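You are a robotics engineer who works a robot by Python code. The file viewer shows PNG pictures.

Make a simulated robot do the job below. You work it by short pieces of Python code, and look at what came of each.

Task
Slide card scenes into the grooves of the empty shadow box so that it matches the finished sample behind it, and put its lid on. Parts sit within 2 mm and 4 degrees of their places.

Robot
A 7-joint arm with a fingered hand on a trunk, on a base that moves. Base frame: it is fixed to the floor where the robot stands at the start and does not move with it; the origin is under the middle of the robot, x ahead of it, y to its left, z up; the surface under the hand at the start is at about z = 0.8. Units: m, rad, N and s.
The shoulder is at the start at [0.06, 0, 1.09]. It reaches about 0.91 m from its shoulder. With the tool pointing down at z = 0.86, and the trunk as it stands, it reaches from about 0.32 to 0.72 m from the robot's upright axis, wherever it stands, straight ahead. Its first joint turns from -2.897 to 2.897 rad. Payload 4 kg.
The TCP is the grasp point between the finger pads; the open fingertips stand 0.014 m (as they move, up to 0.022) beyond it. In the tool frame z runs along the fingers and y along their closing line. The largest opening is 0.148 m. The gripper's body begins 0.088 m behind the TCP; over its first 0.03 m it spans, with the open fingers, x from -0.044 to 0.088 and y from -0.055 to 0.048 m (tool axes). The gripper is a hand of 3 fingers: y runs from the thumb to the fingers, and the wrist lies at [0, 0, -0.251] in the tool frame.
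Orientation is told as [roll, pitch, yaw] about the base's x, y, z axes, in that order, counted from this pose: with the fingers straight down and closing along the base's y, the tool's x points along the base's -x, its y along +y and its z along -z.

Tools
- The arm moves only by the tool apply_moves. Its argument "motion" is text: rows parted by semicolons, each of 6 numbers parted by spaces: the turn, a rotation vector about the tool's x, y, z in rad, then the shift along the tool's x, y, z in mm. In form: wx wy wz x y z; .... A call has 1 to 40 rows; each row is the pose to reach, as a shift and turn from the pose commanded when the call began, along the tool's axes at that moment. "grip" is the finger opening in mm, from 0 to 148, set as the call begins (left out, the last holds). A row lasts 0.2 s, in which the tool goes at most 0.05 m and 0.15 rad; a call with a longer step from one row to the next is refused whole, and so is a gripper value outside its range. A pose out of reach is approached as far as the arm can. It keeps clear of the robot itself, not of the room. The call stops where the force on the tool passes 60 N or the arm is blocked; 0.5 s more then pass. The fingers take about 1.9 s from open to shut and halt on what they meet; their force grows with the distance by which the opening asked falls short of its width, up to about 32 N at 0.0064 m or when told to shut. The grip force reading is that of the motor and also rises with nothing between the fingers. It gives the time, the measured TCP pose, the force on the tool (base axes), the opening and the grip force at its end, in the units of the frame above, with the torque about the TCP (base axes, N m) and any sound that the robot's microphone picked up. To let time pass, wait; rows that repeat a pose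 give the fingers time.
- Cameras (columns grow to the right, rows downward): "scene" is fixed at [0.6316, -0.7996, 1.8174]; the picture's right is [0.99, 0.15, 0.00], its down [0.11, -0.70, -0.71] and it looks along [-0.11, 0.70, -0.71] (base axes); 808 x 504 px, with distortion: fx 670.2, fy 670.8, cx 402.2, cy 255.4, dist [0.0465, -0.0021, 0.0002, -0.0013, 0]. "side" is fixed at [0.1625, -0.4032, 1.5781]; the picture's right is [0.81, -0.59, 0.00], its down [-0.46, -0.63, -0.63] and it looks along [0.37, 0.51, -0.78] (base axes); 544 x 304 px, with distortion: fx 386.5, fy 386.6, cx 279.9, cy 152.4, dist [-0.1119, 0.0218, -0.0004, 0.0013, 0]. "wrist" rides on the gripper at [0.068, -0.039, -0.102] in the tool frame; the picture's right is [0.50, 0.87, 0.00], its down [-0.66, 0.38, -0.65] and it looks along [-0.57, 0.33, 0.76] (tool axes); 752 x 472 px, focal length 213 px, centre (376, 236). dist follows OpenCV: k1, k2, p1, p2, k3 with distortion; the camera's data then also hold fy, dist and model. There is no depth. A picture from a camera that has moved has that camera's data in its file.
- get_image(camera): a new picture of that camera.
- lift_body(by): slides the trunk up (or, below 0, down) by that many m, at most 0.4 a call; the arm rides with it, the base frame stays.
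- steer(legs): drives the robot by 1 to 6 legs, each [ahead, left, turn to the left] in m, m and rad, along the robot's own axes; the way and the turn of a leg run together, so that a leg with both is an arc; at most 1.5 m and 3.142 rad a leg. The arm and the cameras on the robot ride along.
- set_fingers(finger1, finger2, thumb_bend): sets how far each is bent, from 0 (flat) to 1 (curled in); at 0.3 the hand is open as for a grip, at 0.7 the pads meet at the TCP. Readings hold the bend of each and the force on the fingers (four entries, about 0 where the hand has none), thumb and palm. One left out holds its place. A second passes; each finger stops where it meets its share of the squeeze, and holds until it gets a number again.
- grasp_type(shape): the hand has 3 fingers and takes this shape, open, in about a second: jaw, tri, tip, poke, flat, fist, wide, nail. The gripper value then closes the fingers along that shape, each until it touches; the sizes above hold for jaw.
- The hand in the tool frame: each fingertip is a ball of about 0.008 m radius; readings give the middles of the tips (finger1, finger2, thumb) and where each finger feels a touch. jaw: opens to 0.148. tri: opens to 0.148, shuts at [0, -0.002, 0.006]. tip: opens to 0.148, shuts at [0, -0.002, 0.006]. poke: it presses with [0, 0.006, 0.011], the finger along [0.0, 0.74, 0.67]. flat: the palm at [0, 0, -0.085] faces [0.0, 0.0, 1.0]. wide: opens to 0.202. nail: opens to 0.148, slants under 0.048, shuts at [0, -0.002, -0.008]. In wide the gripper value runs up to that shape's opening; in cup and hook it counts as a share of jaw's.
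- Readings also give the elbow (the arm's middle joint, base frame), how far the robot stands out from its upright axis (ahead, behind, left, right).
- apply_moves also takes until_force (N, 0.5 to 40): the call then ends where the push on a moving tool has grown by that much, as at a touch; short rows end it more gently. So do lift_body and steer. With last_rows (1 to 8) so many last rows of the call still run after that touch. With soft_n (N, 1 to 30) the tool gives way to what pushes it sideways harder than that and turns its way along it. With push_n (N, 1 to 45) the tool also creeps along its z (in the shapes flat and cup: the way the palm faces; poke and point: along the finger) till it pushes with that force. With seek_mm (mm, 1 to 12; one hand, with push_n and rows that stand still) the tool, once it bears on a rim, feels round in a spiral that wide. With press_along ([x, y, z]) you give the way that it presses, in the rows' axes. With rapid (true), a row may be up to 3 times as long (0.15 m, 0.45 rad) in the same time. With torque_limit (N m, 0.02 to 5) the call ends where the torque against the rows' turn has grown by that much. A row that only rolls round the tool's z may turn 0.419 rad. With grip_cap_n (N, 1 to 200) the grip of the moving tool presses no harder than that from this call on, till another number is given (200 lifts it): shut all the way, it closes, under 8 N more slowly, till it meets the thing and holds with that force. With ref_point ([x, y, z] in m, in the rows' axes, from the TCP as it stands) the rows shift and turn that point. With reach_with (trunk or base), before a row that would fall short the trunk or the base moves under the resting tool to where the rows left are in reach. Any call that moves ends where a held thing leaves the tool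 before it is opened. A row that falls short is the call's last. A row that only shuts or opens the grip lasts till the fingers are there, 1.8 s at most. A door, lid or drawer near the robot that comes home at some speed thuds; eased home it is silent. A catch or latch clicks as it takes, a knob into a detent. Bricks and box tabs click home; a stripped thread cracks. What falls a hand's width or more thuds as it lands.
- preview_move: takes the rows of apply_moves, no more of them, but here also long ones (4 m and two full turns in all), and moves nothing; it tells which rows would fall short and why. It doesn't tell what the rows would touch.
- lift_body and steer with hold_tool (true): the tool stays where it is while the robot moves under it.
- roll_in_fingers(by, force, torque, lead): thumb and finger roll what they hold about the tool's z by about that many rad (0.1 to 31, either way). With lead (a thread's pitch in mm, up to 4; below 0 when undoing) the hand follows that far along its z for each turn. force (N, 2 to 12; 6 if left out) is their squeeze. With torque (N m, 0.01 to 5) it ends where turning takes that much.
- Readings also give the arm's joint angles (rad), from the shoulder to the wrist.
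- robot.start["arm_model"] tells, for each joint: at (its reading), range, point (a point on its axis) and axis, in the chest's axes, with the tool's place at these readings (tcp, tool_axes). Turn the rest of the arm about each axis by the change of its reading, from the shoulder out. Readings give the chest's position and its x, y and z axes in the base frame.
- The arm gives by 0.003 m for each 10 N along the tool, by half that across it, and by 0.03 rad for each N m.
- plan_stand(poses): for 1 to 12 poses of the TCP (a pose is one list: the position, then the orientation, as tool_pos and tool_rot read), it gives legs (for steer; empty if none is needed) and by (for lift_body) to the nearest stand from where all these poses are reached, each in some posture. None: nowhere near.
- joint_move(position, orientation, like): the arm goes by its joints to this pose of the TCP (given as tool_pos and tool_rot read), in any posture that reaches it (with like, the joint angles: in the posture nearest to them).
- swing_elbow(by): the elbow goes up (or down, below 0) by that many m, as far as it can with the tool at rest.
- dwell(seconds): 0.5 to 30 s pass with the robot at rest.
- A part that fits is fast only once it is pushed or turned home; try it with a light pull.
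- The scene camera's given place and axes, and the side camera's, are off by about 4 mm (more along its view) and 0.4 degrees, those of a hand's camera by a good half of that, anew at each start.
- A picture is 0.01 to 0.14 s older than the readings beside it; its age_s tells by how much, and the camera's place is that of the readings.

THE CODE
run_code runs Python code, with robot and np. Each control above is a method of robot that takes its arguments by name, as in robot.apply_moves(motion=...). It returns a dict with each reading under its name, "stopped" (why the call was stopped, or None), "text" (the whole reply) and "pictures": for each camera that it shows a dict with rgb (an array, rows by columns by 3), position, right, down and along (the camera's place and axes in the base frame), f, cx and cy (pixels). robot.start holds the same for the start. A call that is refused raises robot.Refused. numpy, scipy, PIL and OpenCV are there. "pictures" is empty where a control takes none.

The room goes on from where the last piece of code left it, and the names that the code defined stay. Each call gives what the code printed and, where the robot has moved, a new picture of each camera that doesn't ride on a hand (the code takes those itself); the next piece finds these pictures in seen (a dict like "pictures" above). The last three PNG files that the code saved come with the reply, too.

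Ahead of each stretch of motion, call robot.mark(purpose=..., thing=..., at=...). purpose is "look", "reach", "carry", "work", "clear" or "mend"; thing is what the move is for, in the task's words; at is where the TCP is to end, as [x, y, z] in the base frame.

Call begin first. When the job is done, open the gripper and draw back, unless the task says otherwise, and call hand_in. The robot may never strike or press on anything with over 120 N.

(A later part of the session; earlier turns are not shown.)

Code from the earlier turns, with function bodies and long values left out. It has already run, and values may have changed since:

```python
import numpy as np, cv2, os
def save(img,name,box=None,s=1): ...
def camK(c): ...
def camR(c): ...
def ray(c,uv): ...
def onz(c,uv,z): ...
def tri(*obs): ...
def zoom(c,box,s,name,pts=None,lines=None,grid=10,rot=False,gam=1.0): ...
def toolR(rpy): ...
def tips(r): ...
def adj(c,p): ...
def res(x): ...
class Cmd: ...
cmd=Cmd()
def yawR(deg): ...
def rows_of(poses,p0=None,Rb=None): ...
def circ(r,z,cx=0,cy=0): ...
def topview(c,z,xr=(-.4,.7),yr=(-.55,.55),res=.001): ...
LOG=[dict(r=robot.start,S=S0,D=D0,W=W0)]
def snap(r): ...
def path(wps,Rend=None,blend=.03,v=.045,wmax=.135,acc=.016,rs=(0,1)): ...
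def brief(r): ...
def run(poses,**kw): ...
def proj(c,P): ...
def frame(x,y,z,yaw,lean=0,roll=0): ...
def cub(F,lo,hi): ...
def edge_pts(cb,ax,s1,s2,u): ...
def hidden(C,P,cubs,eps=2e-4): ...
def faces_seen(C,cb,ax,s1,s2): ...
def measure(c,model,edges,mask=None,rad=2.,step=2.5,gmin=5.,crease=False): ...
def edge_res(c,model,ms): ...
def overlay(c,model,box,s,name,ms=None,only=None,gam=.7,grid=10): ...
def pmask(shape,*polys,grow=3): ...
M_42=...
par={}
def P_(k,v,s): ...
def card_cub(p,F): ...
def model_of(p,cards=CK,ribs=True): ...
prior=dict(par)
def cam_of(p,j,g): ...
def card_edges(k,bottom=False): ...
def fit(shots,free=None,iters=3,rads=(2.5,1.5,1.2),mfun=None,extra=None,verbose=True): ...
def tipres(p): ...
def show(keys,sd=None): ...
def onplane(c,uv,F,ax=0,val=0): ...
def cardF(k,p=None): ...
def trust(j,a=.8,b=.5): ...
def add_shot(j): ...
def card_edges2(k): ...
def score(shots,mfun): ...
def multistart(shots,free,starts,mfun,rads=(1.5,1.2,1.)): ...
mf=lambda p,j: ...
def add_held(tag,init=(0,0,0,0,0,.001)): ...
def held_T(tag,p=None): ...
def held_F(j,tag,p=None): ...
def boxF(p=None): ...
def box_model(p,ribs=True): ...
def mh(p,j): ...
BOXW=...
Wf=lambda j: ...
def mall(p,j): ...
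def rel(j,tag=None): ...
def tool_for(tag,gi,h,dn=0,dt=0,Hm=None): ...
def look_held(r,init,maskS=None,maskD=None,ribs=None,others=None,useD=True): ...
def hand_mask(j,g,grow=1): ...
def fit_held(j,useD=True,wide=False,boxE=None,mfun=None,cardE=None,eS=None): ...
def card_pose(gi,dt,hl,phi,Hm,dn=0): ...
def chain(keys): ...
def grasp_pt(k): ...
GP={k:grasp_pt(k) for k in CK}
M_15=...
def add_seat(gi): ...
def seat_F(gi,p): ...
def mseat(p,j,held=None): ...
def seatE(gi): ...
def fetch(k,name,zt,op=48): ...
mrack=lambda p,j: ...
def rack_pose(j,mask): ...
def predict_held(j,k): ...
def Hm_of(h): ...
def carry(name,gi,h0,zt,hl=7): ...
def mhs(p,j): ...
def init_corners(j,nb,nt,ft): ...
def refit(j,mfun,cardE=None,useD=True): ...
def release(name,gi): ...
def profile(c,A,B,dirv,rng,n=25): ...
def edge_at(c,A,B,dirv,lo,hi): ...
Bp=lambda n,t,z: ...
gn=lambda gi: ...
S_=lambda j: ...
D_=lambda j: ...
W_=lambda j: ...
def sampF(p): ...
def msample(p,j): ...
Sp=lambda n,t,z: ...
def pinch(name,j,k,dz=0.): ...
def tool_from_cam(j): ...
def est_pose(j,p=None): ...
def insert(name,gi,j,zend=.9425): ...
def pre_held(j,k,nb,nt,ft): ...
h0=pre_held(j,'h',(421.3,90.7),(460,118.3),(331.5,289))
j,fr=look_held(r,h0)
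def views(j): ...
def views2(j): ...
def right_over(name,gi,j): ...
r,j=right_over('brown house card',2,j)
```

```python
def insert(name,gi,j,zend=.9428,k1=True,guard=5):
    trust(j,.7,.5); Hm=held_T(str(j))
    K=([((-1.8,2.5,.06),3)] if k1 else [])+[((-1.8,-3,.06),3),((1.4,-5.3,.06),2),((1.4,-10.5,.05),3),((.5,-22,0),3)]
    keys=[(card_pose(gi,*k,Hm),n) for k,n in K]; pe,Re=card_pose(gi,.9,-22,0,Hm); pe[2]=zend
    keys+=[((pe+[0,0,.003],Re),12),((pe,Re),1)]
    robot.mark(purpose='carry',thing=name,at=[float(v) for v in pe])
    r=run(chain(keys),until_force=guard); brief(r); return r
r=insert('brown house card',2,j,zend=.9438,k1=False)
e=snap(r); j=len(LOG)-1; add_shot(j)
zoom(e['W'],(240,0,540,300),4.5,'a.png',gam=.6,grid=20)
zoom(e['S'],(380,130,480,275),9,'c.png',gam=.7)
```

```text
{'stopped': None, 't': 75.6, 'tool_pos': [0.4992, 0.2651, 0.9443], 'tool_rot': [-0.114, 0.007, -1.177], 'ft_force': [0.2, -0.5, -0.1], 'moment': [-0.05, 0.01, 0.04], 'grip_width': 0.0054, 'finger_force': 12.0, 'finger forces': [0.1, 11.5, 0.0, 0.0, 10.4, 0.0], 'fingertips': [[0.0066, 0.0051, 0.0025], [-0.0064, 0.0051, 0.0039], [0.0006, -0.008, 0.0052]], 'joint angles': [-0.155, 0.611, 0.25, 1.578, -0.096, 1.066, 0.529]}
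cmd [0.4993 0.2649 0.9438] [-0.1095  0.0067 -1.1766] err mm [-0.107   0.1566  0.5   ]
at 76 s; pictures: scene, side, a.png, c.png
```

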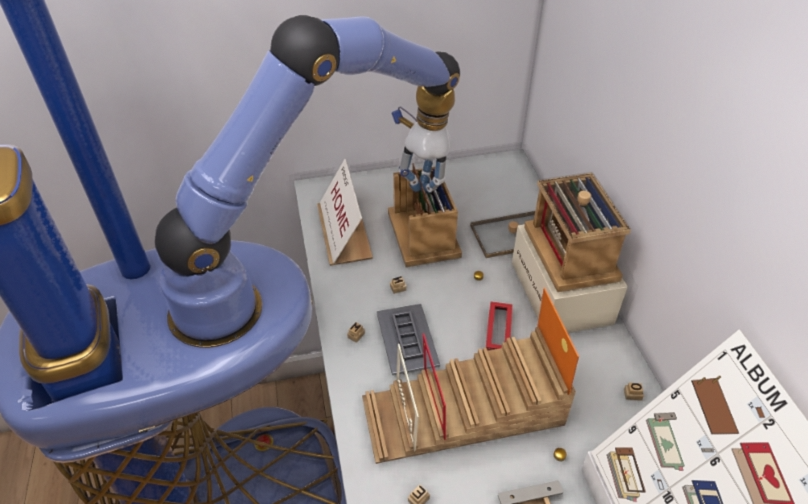

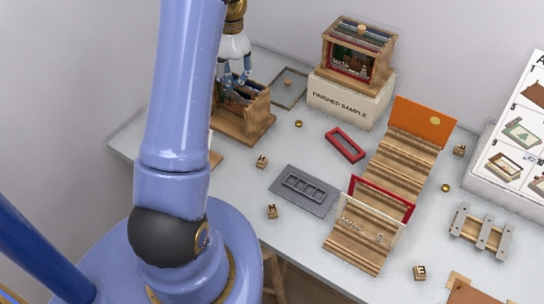

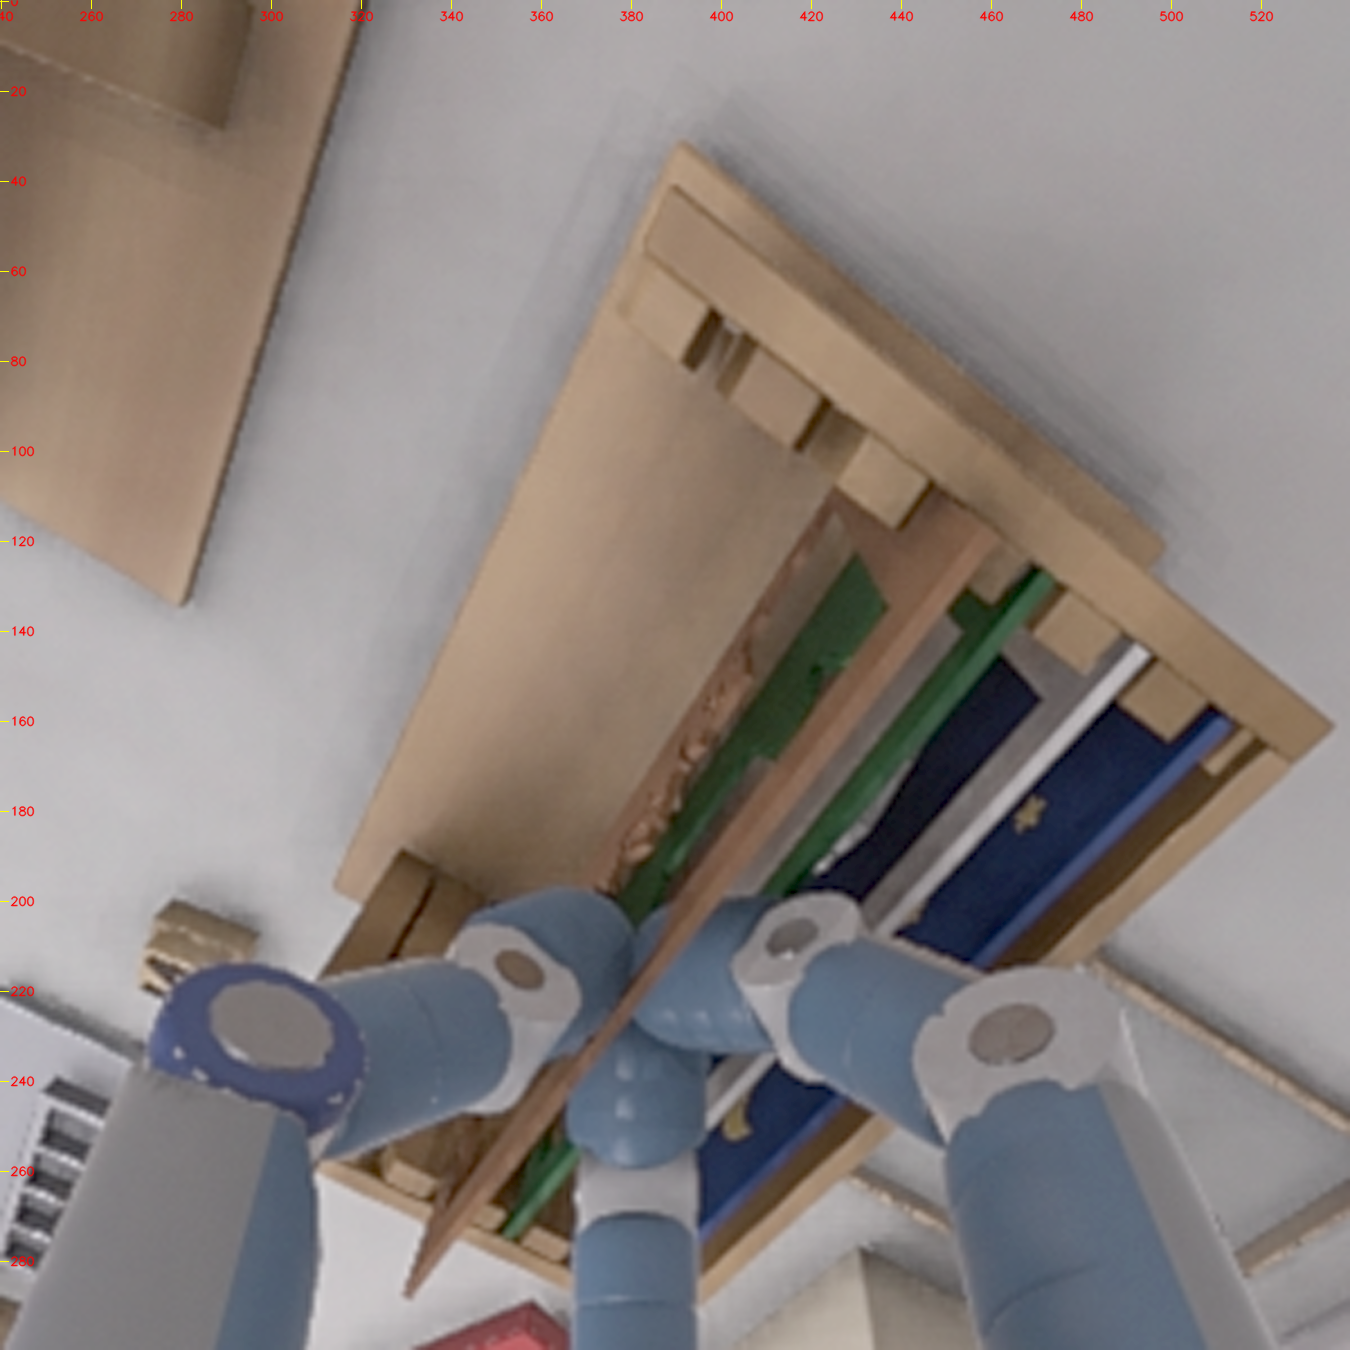

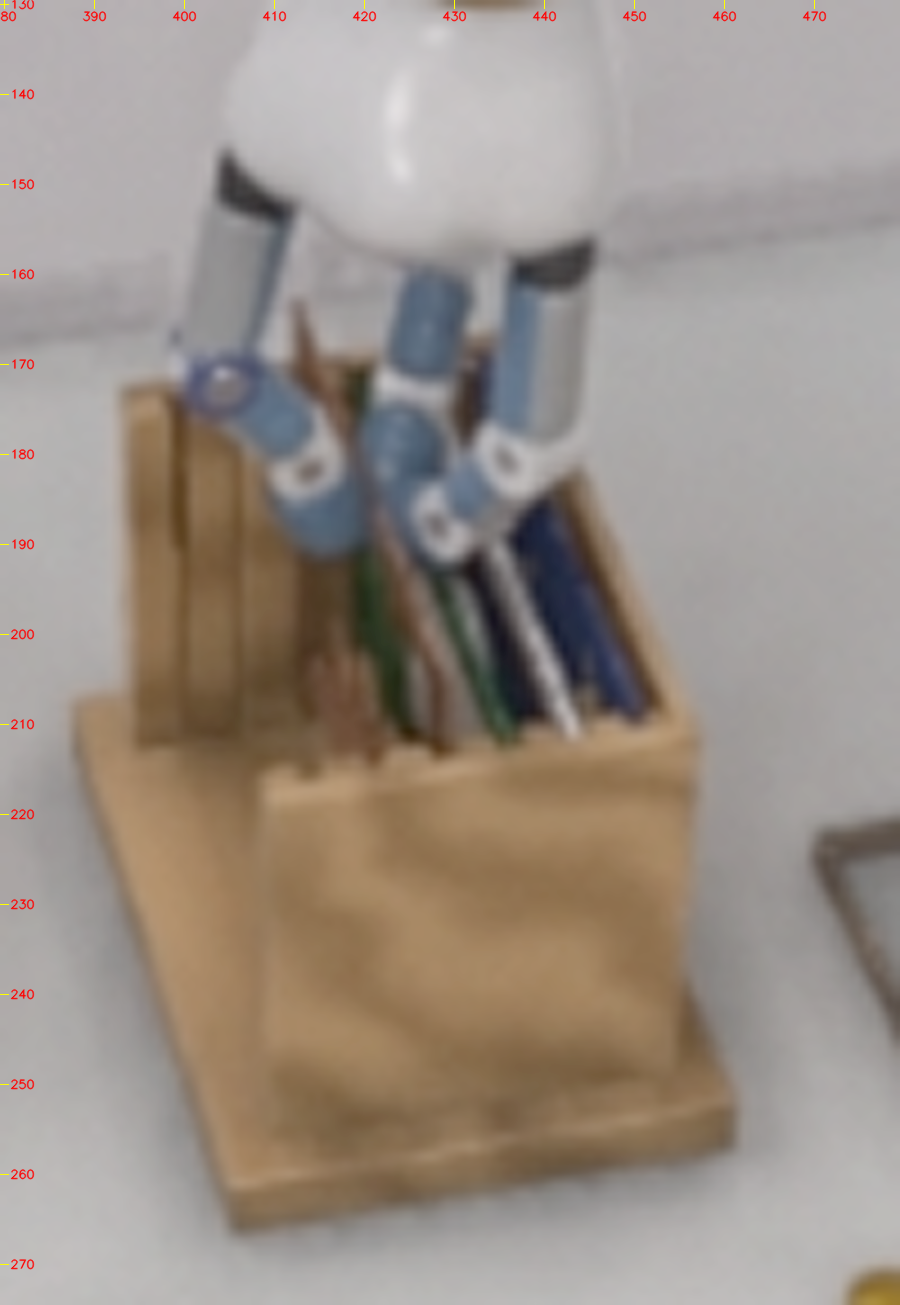

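```python
import inspect
r,j=release('brown house card',2)
```

```text
{'stopped': None, 't': 76.8, 'tool_pos': [0.4987, 0.2653, 0.944], 'tool_rot': [-0.114, 0.007, -1.177], 'ft_force': [0.1, -0.1, 0.4], 'moment': [-0.01, 0.01, 0.01], 'grip_width': 0.0134, 'finger_force': 0.1, 'finger forces': [0.2, 0.3, 0.0, 0.1, 0.0, 0.0], 'fingertips': [[0.01, 0.0072, 0.0038], [-0.0103, 0.0077, 0.0043], [0.0, -0.0122, 0.0048]], 'joint angles': [-0.157, 0.611, 0.25, 1.578, -0.096, 1.066, 0.531]}
cmd [0.4993 0.2649 0.9438] [-0.1095  0.0067 -1.1766] err mm [-0.607   0.3566  0.2   ]
W28_0 0.0021; W28_1 -0.0017; W28_2 0.0018; W28_3 -0.0002; W28_4 -0.0002; W28_5 0.0009
T2_0 0.0027±0.0002; T2_1 -0.0000±0.0010; T2_2 -0.0089±0.0007; T2_3 -0.0011±0.0021; T2_4 -0.0002±0.0100; T2_5 0.0013±0.0048
at 77 s; pictures: scene, side, a.png, b.png
```

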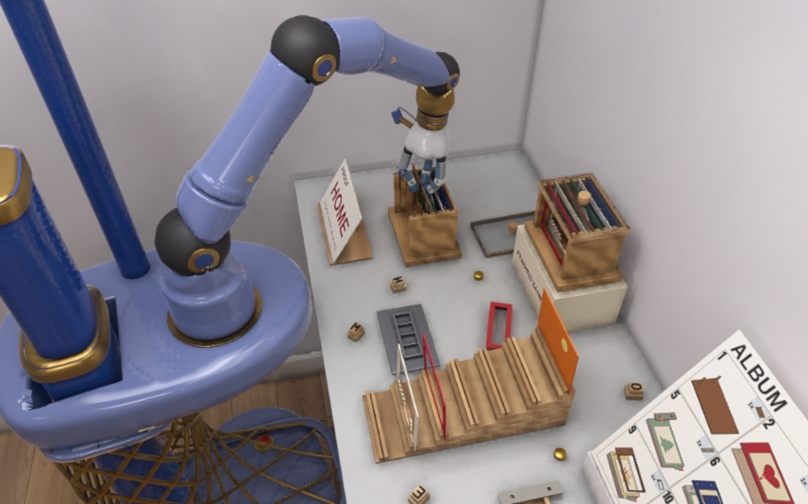

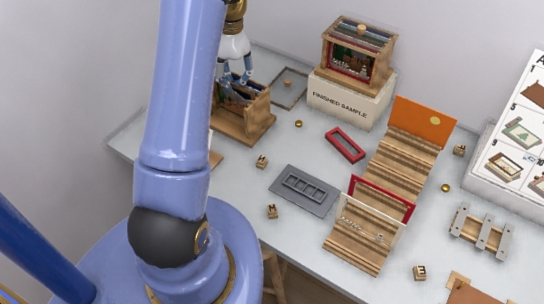

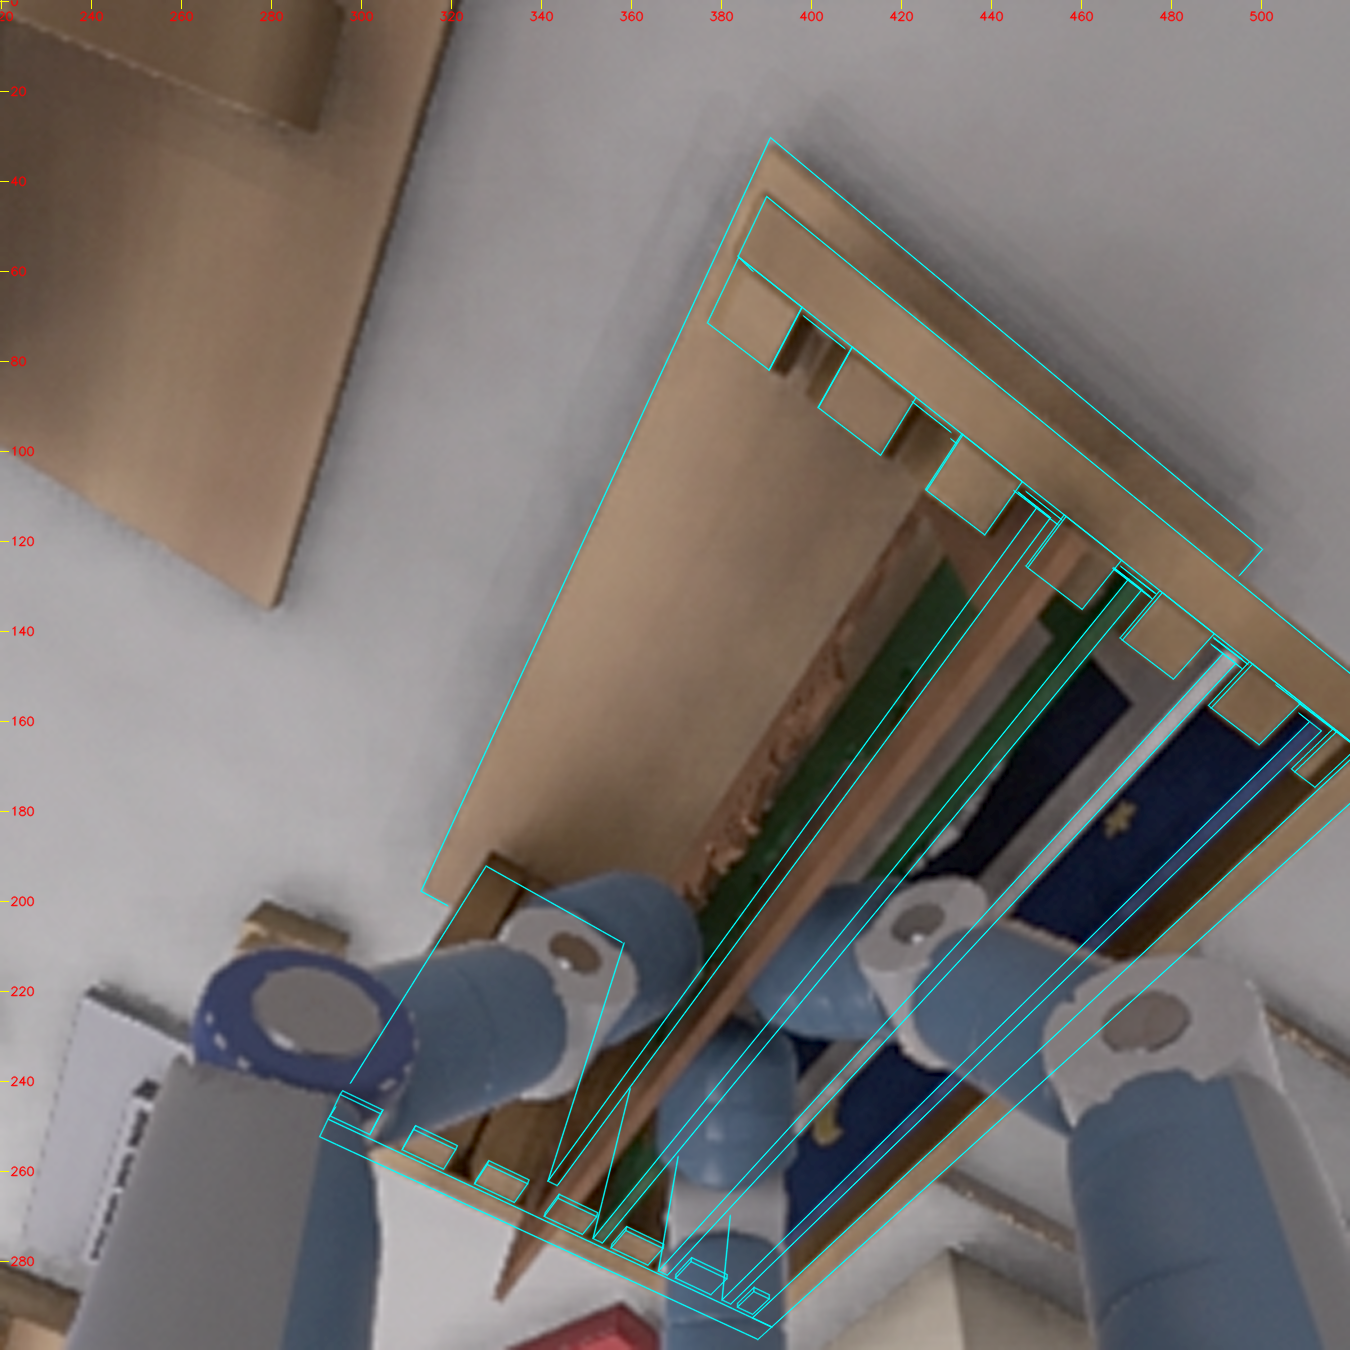

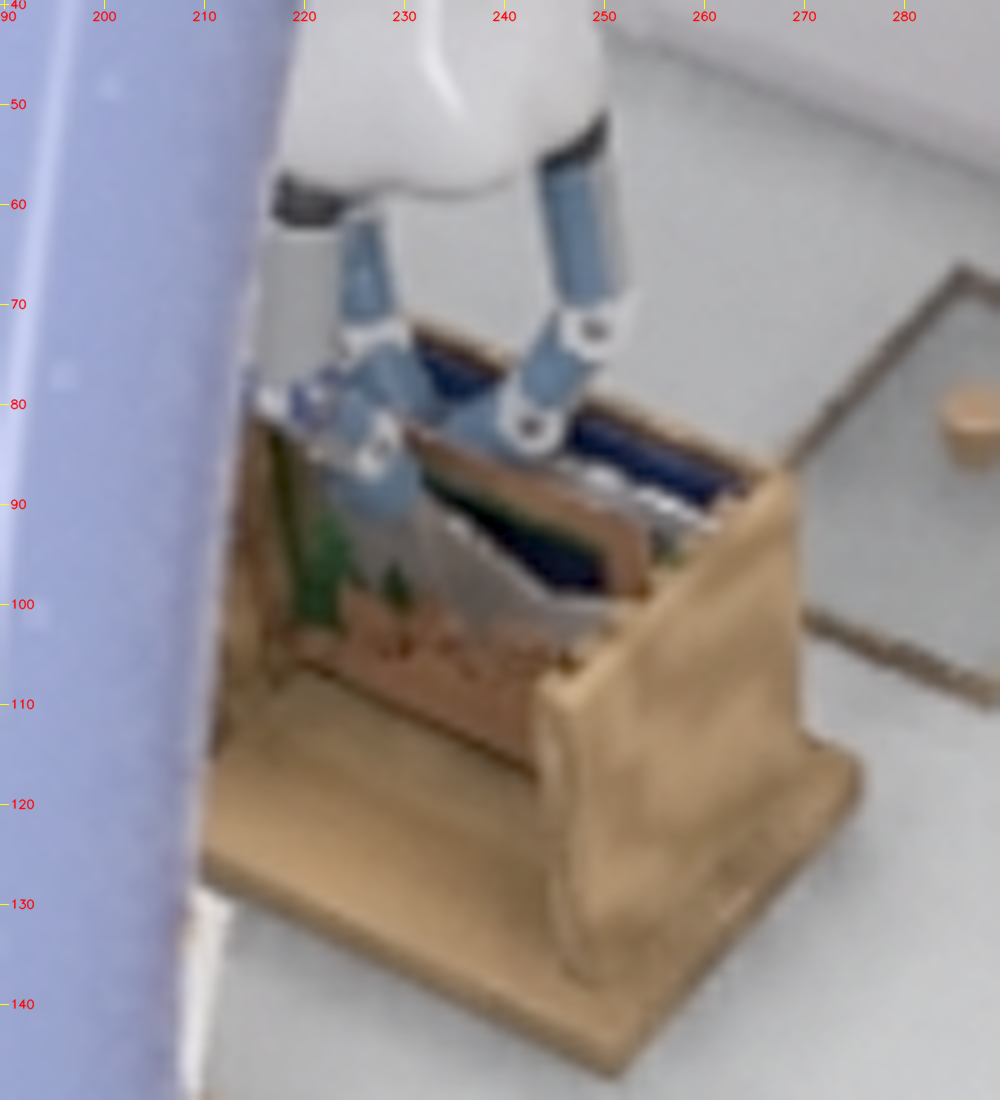

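```python
w=robot.get_image(camera='wrist'); print({k:v for k,v in w.items() if k not in('pictures','text')})
print(w['text'])
e=snap(r); j=len(LOG)-1; add_shot(j)
zoom(e['W'],(220,0,520,300),4.5,'a.png')
zoom(e['D'],(190,40,290,150),10,'b.png',gam=.7)
zoom(e['S'],(370,130,480,270),8,'c.png',gam=.7)
```

```text
{'stopped': None, 'taken': ''}
taken
at 77 s; pictures: a.png, b.png, c.png
```

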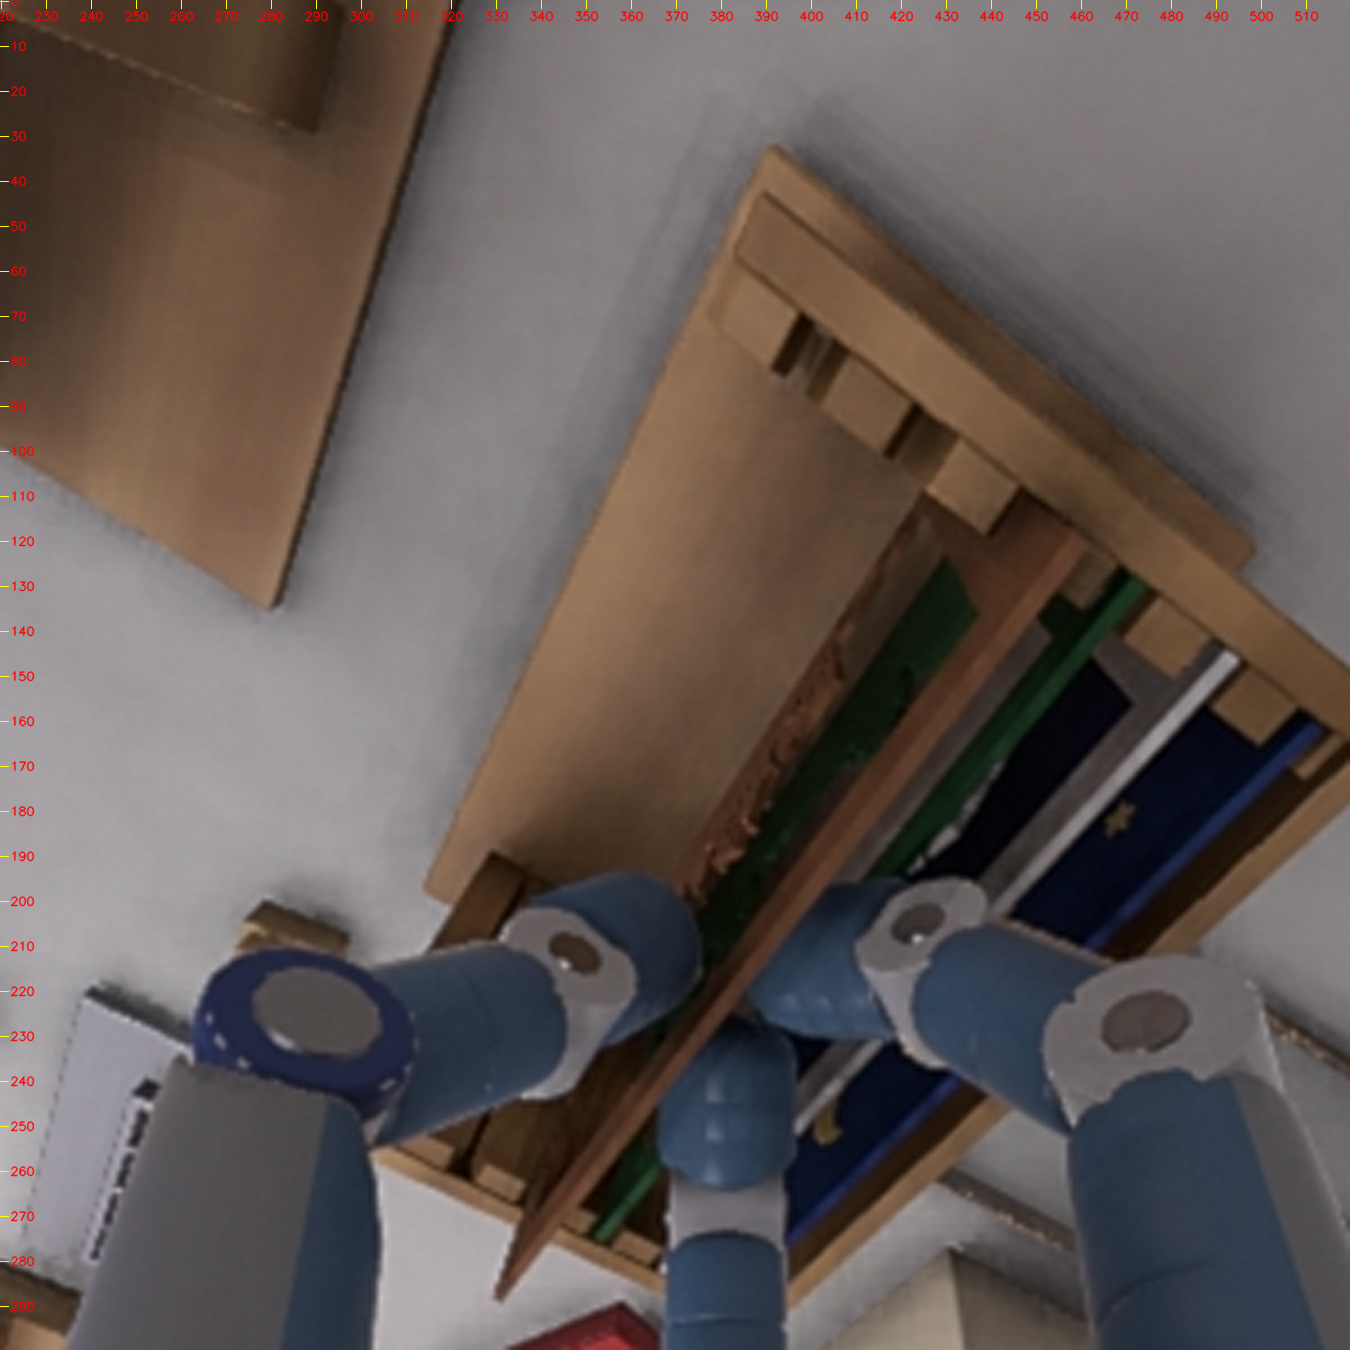

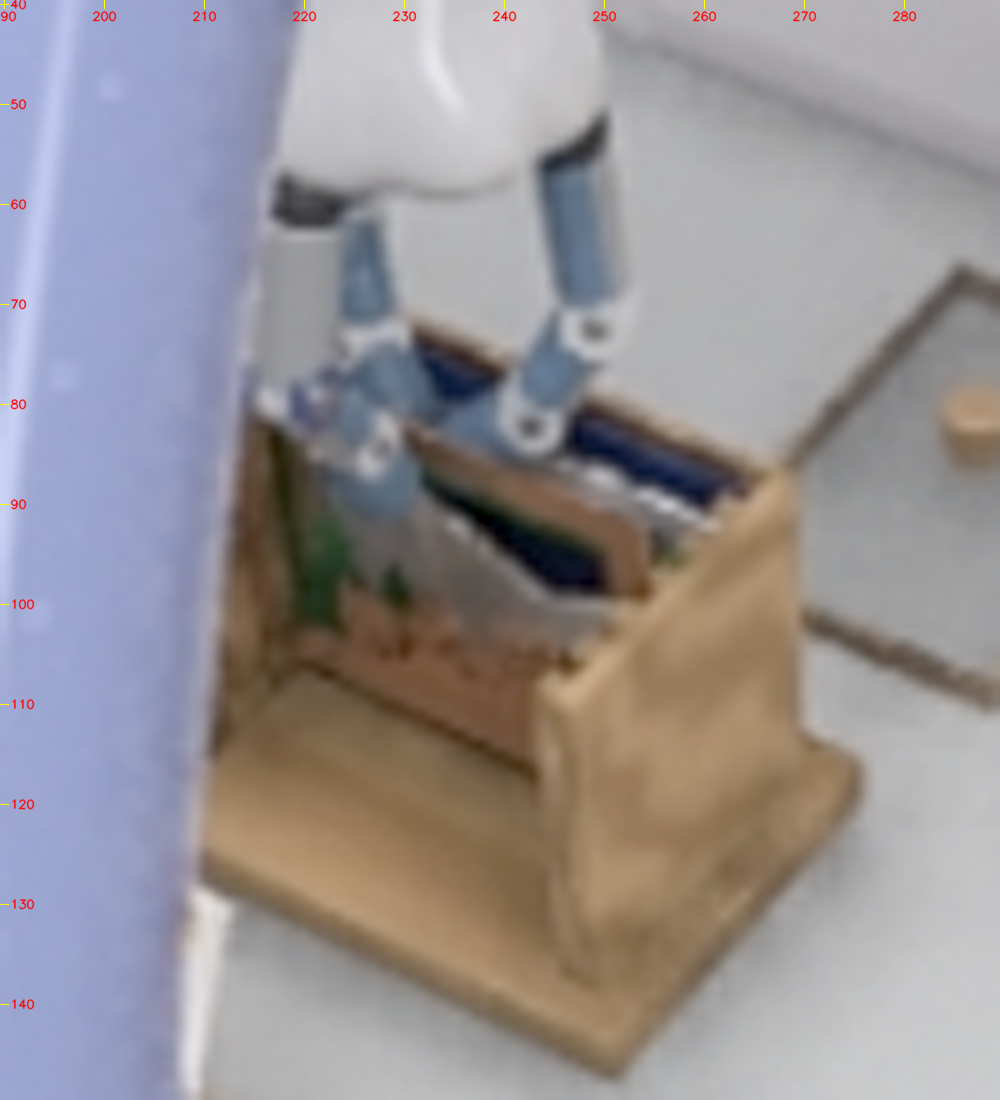

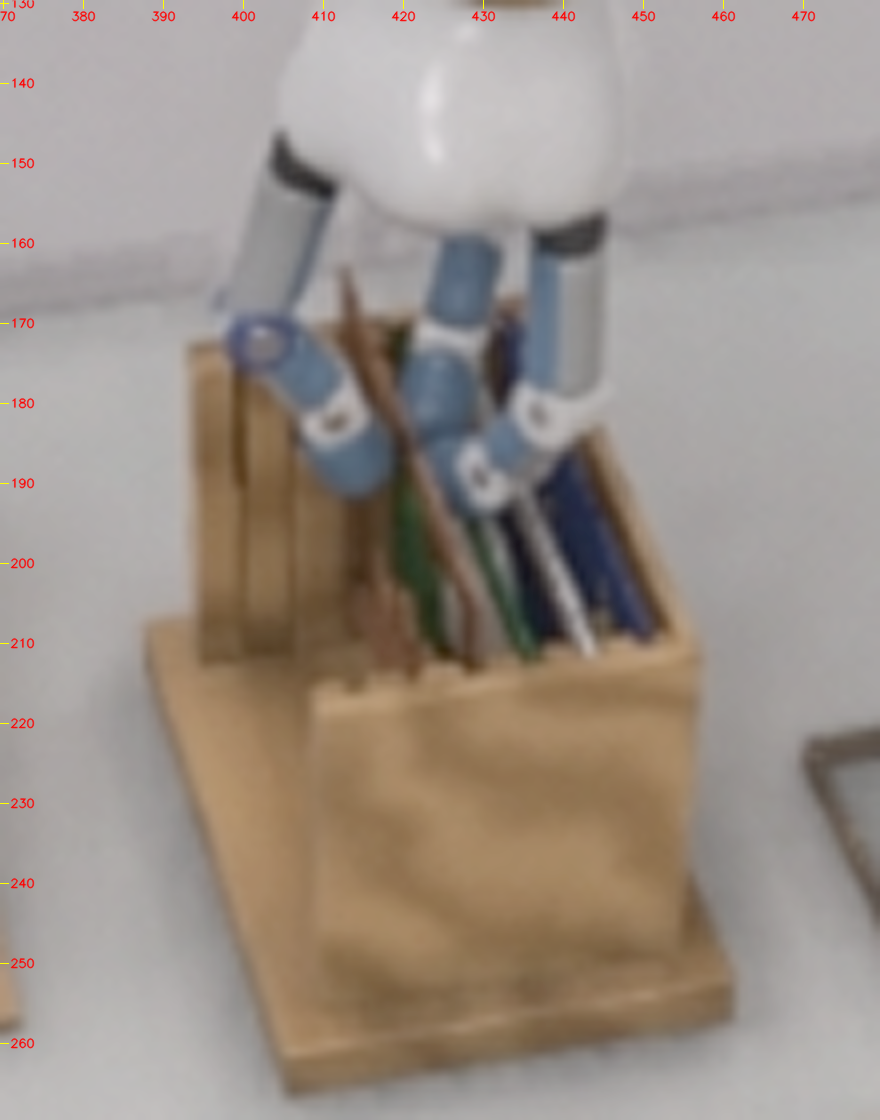

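```python
o,Rb=boxF()
tgt=cmd.p+Rb@[.001,0,.003]
robot.mark(purpose='clear',thing='brown house card',at=[float(v) for v in tgt])
r=run([(tgt,cmd.R)],grip=24); brief(r); print(r.get('sound'))
e=snap(r); j=len(LOG)-1; add_shot(j)
zoom(e['W'],(220,0,520,300),4.5,'a.png')
zoom(e['D'],(190,40,290,150),10,'b.png',gam=.7)
```

```text
{'stopped': None, 't': 77.4, 'tool_pos': [0.5006, 0.2649, 0.9467], 'tool_rot': [-0.114, 0.007, -1.177], 'ft_force': [-0.1, 0.7, -0.5], 'moment': [-0.01, 0.0, 0.03], 'grip_width': 0.0238, 'finger_force': 0.0, 'finger forces': [0.0, 0.0, 0.1, 0.0, 0.1, 0.0], 'fingertips': [[0.0155, 0.0116, 0.0049], [-0.0167, 0.0098, 0.0056], [0.0003, -0.019, 0.0057]], 'joint angles': [-0.155, 0.611, 0.25, 1.571, -0.094, 1.075, 0.529]}
cmd [0.5002 0.2653 0.9468] [-0.1095  0.0067 -1.1766] err mm [ 0.3644 -0.4142 -0.1   ]
None
at 77 s; pictures: scene, side, a.png, b.png
```

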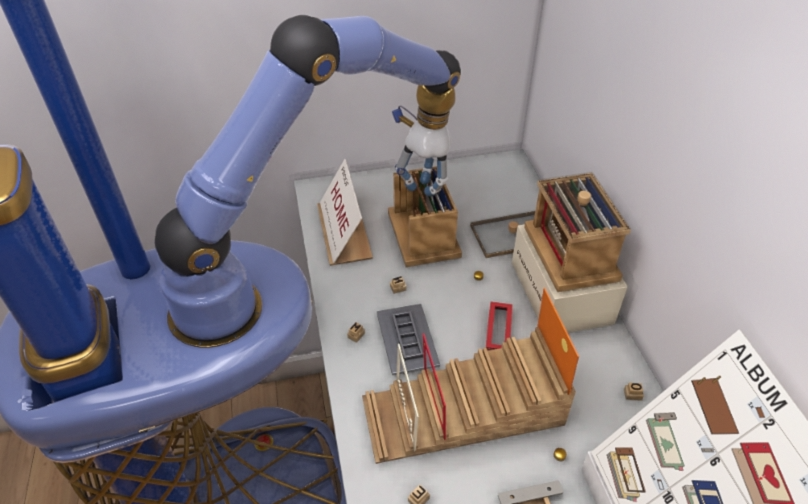

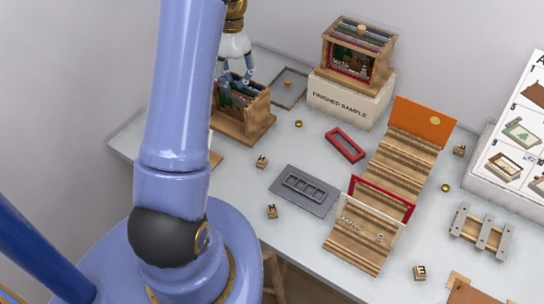

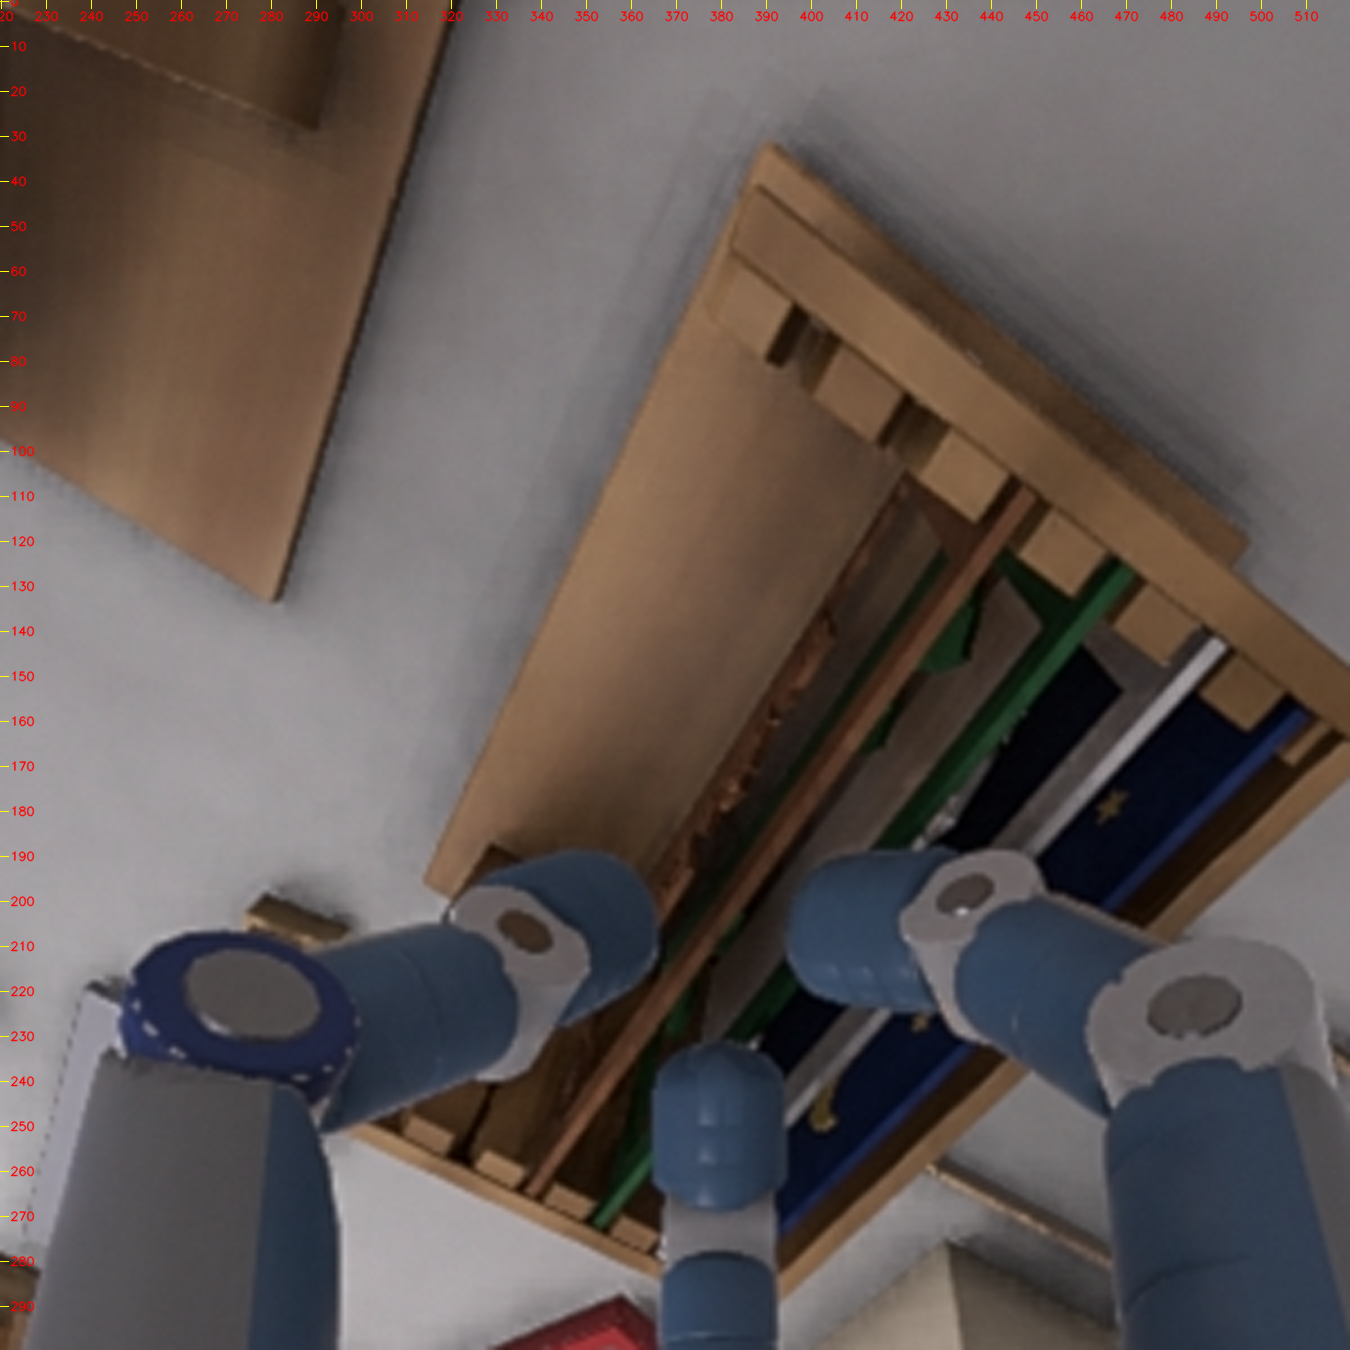

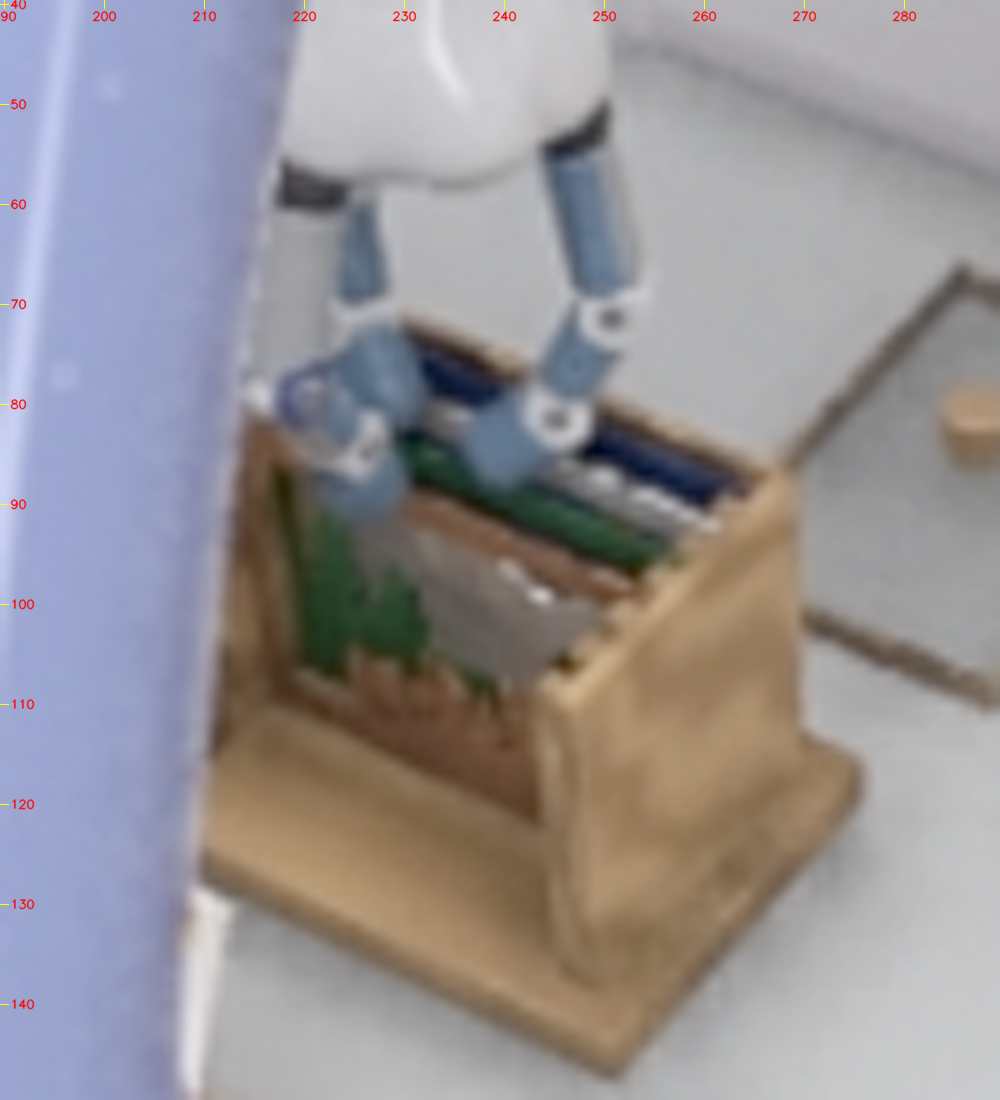

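```python
ks=['T2_%d'%i for i in range(6)]
for k in ks: par[k]=0.
par['T2_2']=prior['T2_2']=-.001
M_24=M_15|M_42 if M_15.dtype==bool else np.maximum(M_15,M_42)
MS,sd,s=multistart([(j,'W',BOXW,M_24)],Wf(j),[{Wf(j)[4]:a,Wf(j)[3]:b,Wf(j)[5]:c_} for a in(-.001,0,.001) for b in(-.001,0,.001) for c_ in(0,.001)],mseat,rads=(2.5,1.5,1.)); show(Wf(j))
MS,sd,s=multistart([(j,'W',seatE(2),M_24),(j,'D',seatE(2),hand_mask(j,'D',3)),(j,'S',seatE(2),hand_mask(j,'S',3))],ks,[{ks[2]:a} for a in(-.002,0,.002)],mseat,rads=(2.,1.5,1.)); show(ks,sd)
for gi in (3,4,5): show(['T%d_%d'%(gi,i) for i in range(6)])
overlay(cam_of(par,j,'W'),mseat(par,j),(220,0,520,300),4.5,'a.png',grid=20)
print(GP, est_pose(j))
zoom(e['S'],(350,310,480,470),8,'b.png',gam=.8)
```

```text
W30_0 0.0007; W30_1 0.0003; W30_2 0.0001; W30_3 -0.0002; W30_4 -0.0004; W30_5 0.0002
T2_0 -0.0006±0.0001; T2_1 -0.0000±0.0010; T2_2 0.0020±0.0004; T2_3 0.0008±0.0016; T2_4 0.0015±0.0014; T2_5 -0.0045±0.0046
T3_0 -0.0002; T3_1 -0.0000; T3_2 -0.0003; T3_3 0.0003; T3_4 0.0001; T3_5 -0.0019
T4_0 0.0000; T4_1 0.0000; T4_2 0.0000; T4_3 -0.0016; T4_4 -0.0027; T4_5 -0.0028
T5_0 0.0000; T5_1 -0.0000; T5_2 0.0000; T5_3 -0.0002; T5_4 0.0014; T5_5 0.0001
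{'g': array([ 0.4899, -0.2145,  0.9095]), 'c': array([ 0.5367, -0.1963,  0.9254]), 'r': array([ 0.5825, -0.1786,  0.9413]), 'w': array([ 0.6292, -0.1608,  0.9572]), 'h': array([ 0.6757, -0.1431,  0.9731]), 'n': array([ 0.7224, -0.1253,  0.9891]), 'o': array([ 0.7683, -0.1078,  1.005 ])} (array([0.4999, 0.2647, 0.9479]), array([[-0.3848,  0.9169, -0.1061],
       [ 0.923 ,  0.3831, -0.0365],
       [ 0.0072, -0.1119, -0.9937]]))
at 77 s; pictures: a.png, b.png
```

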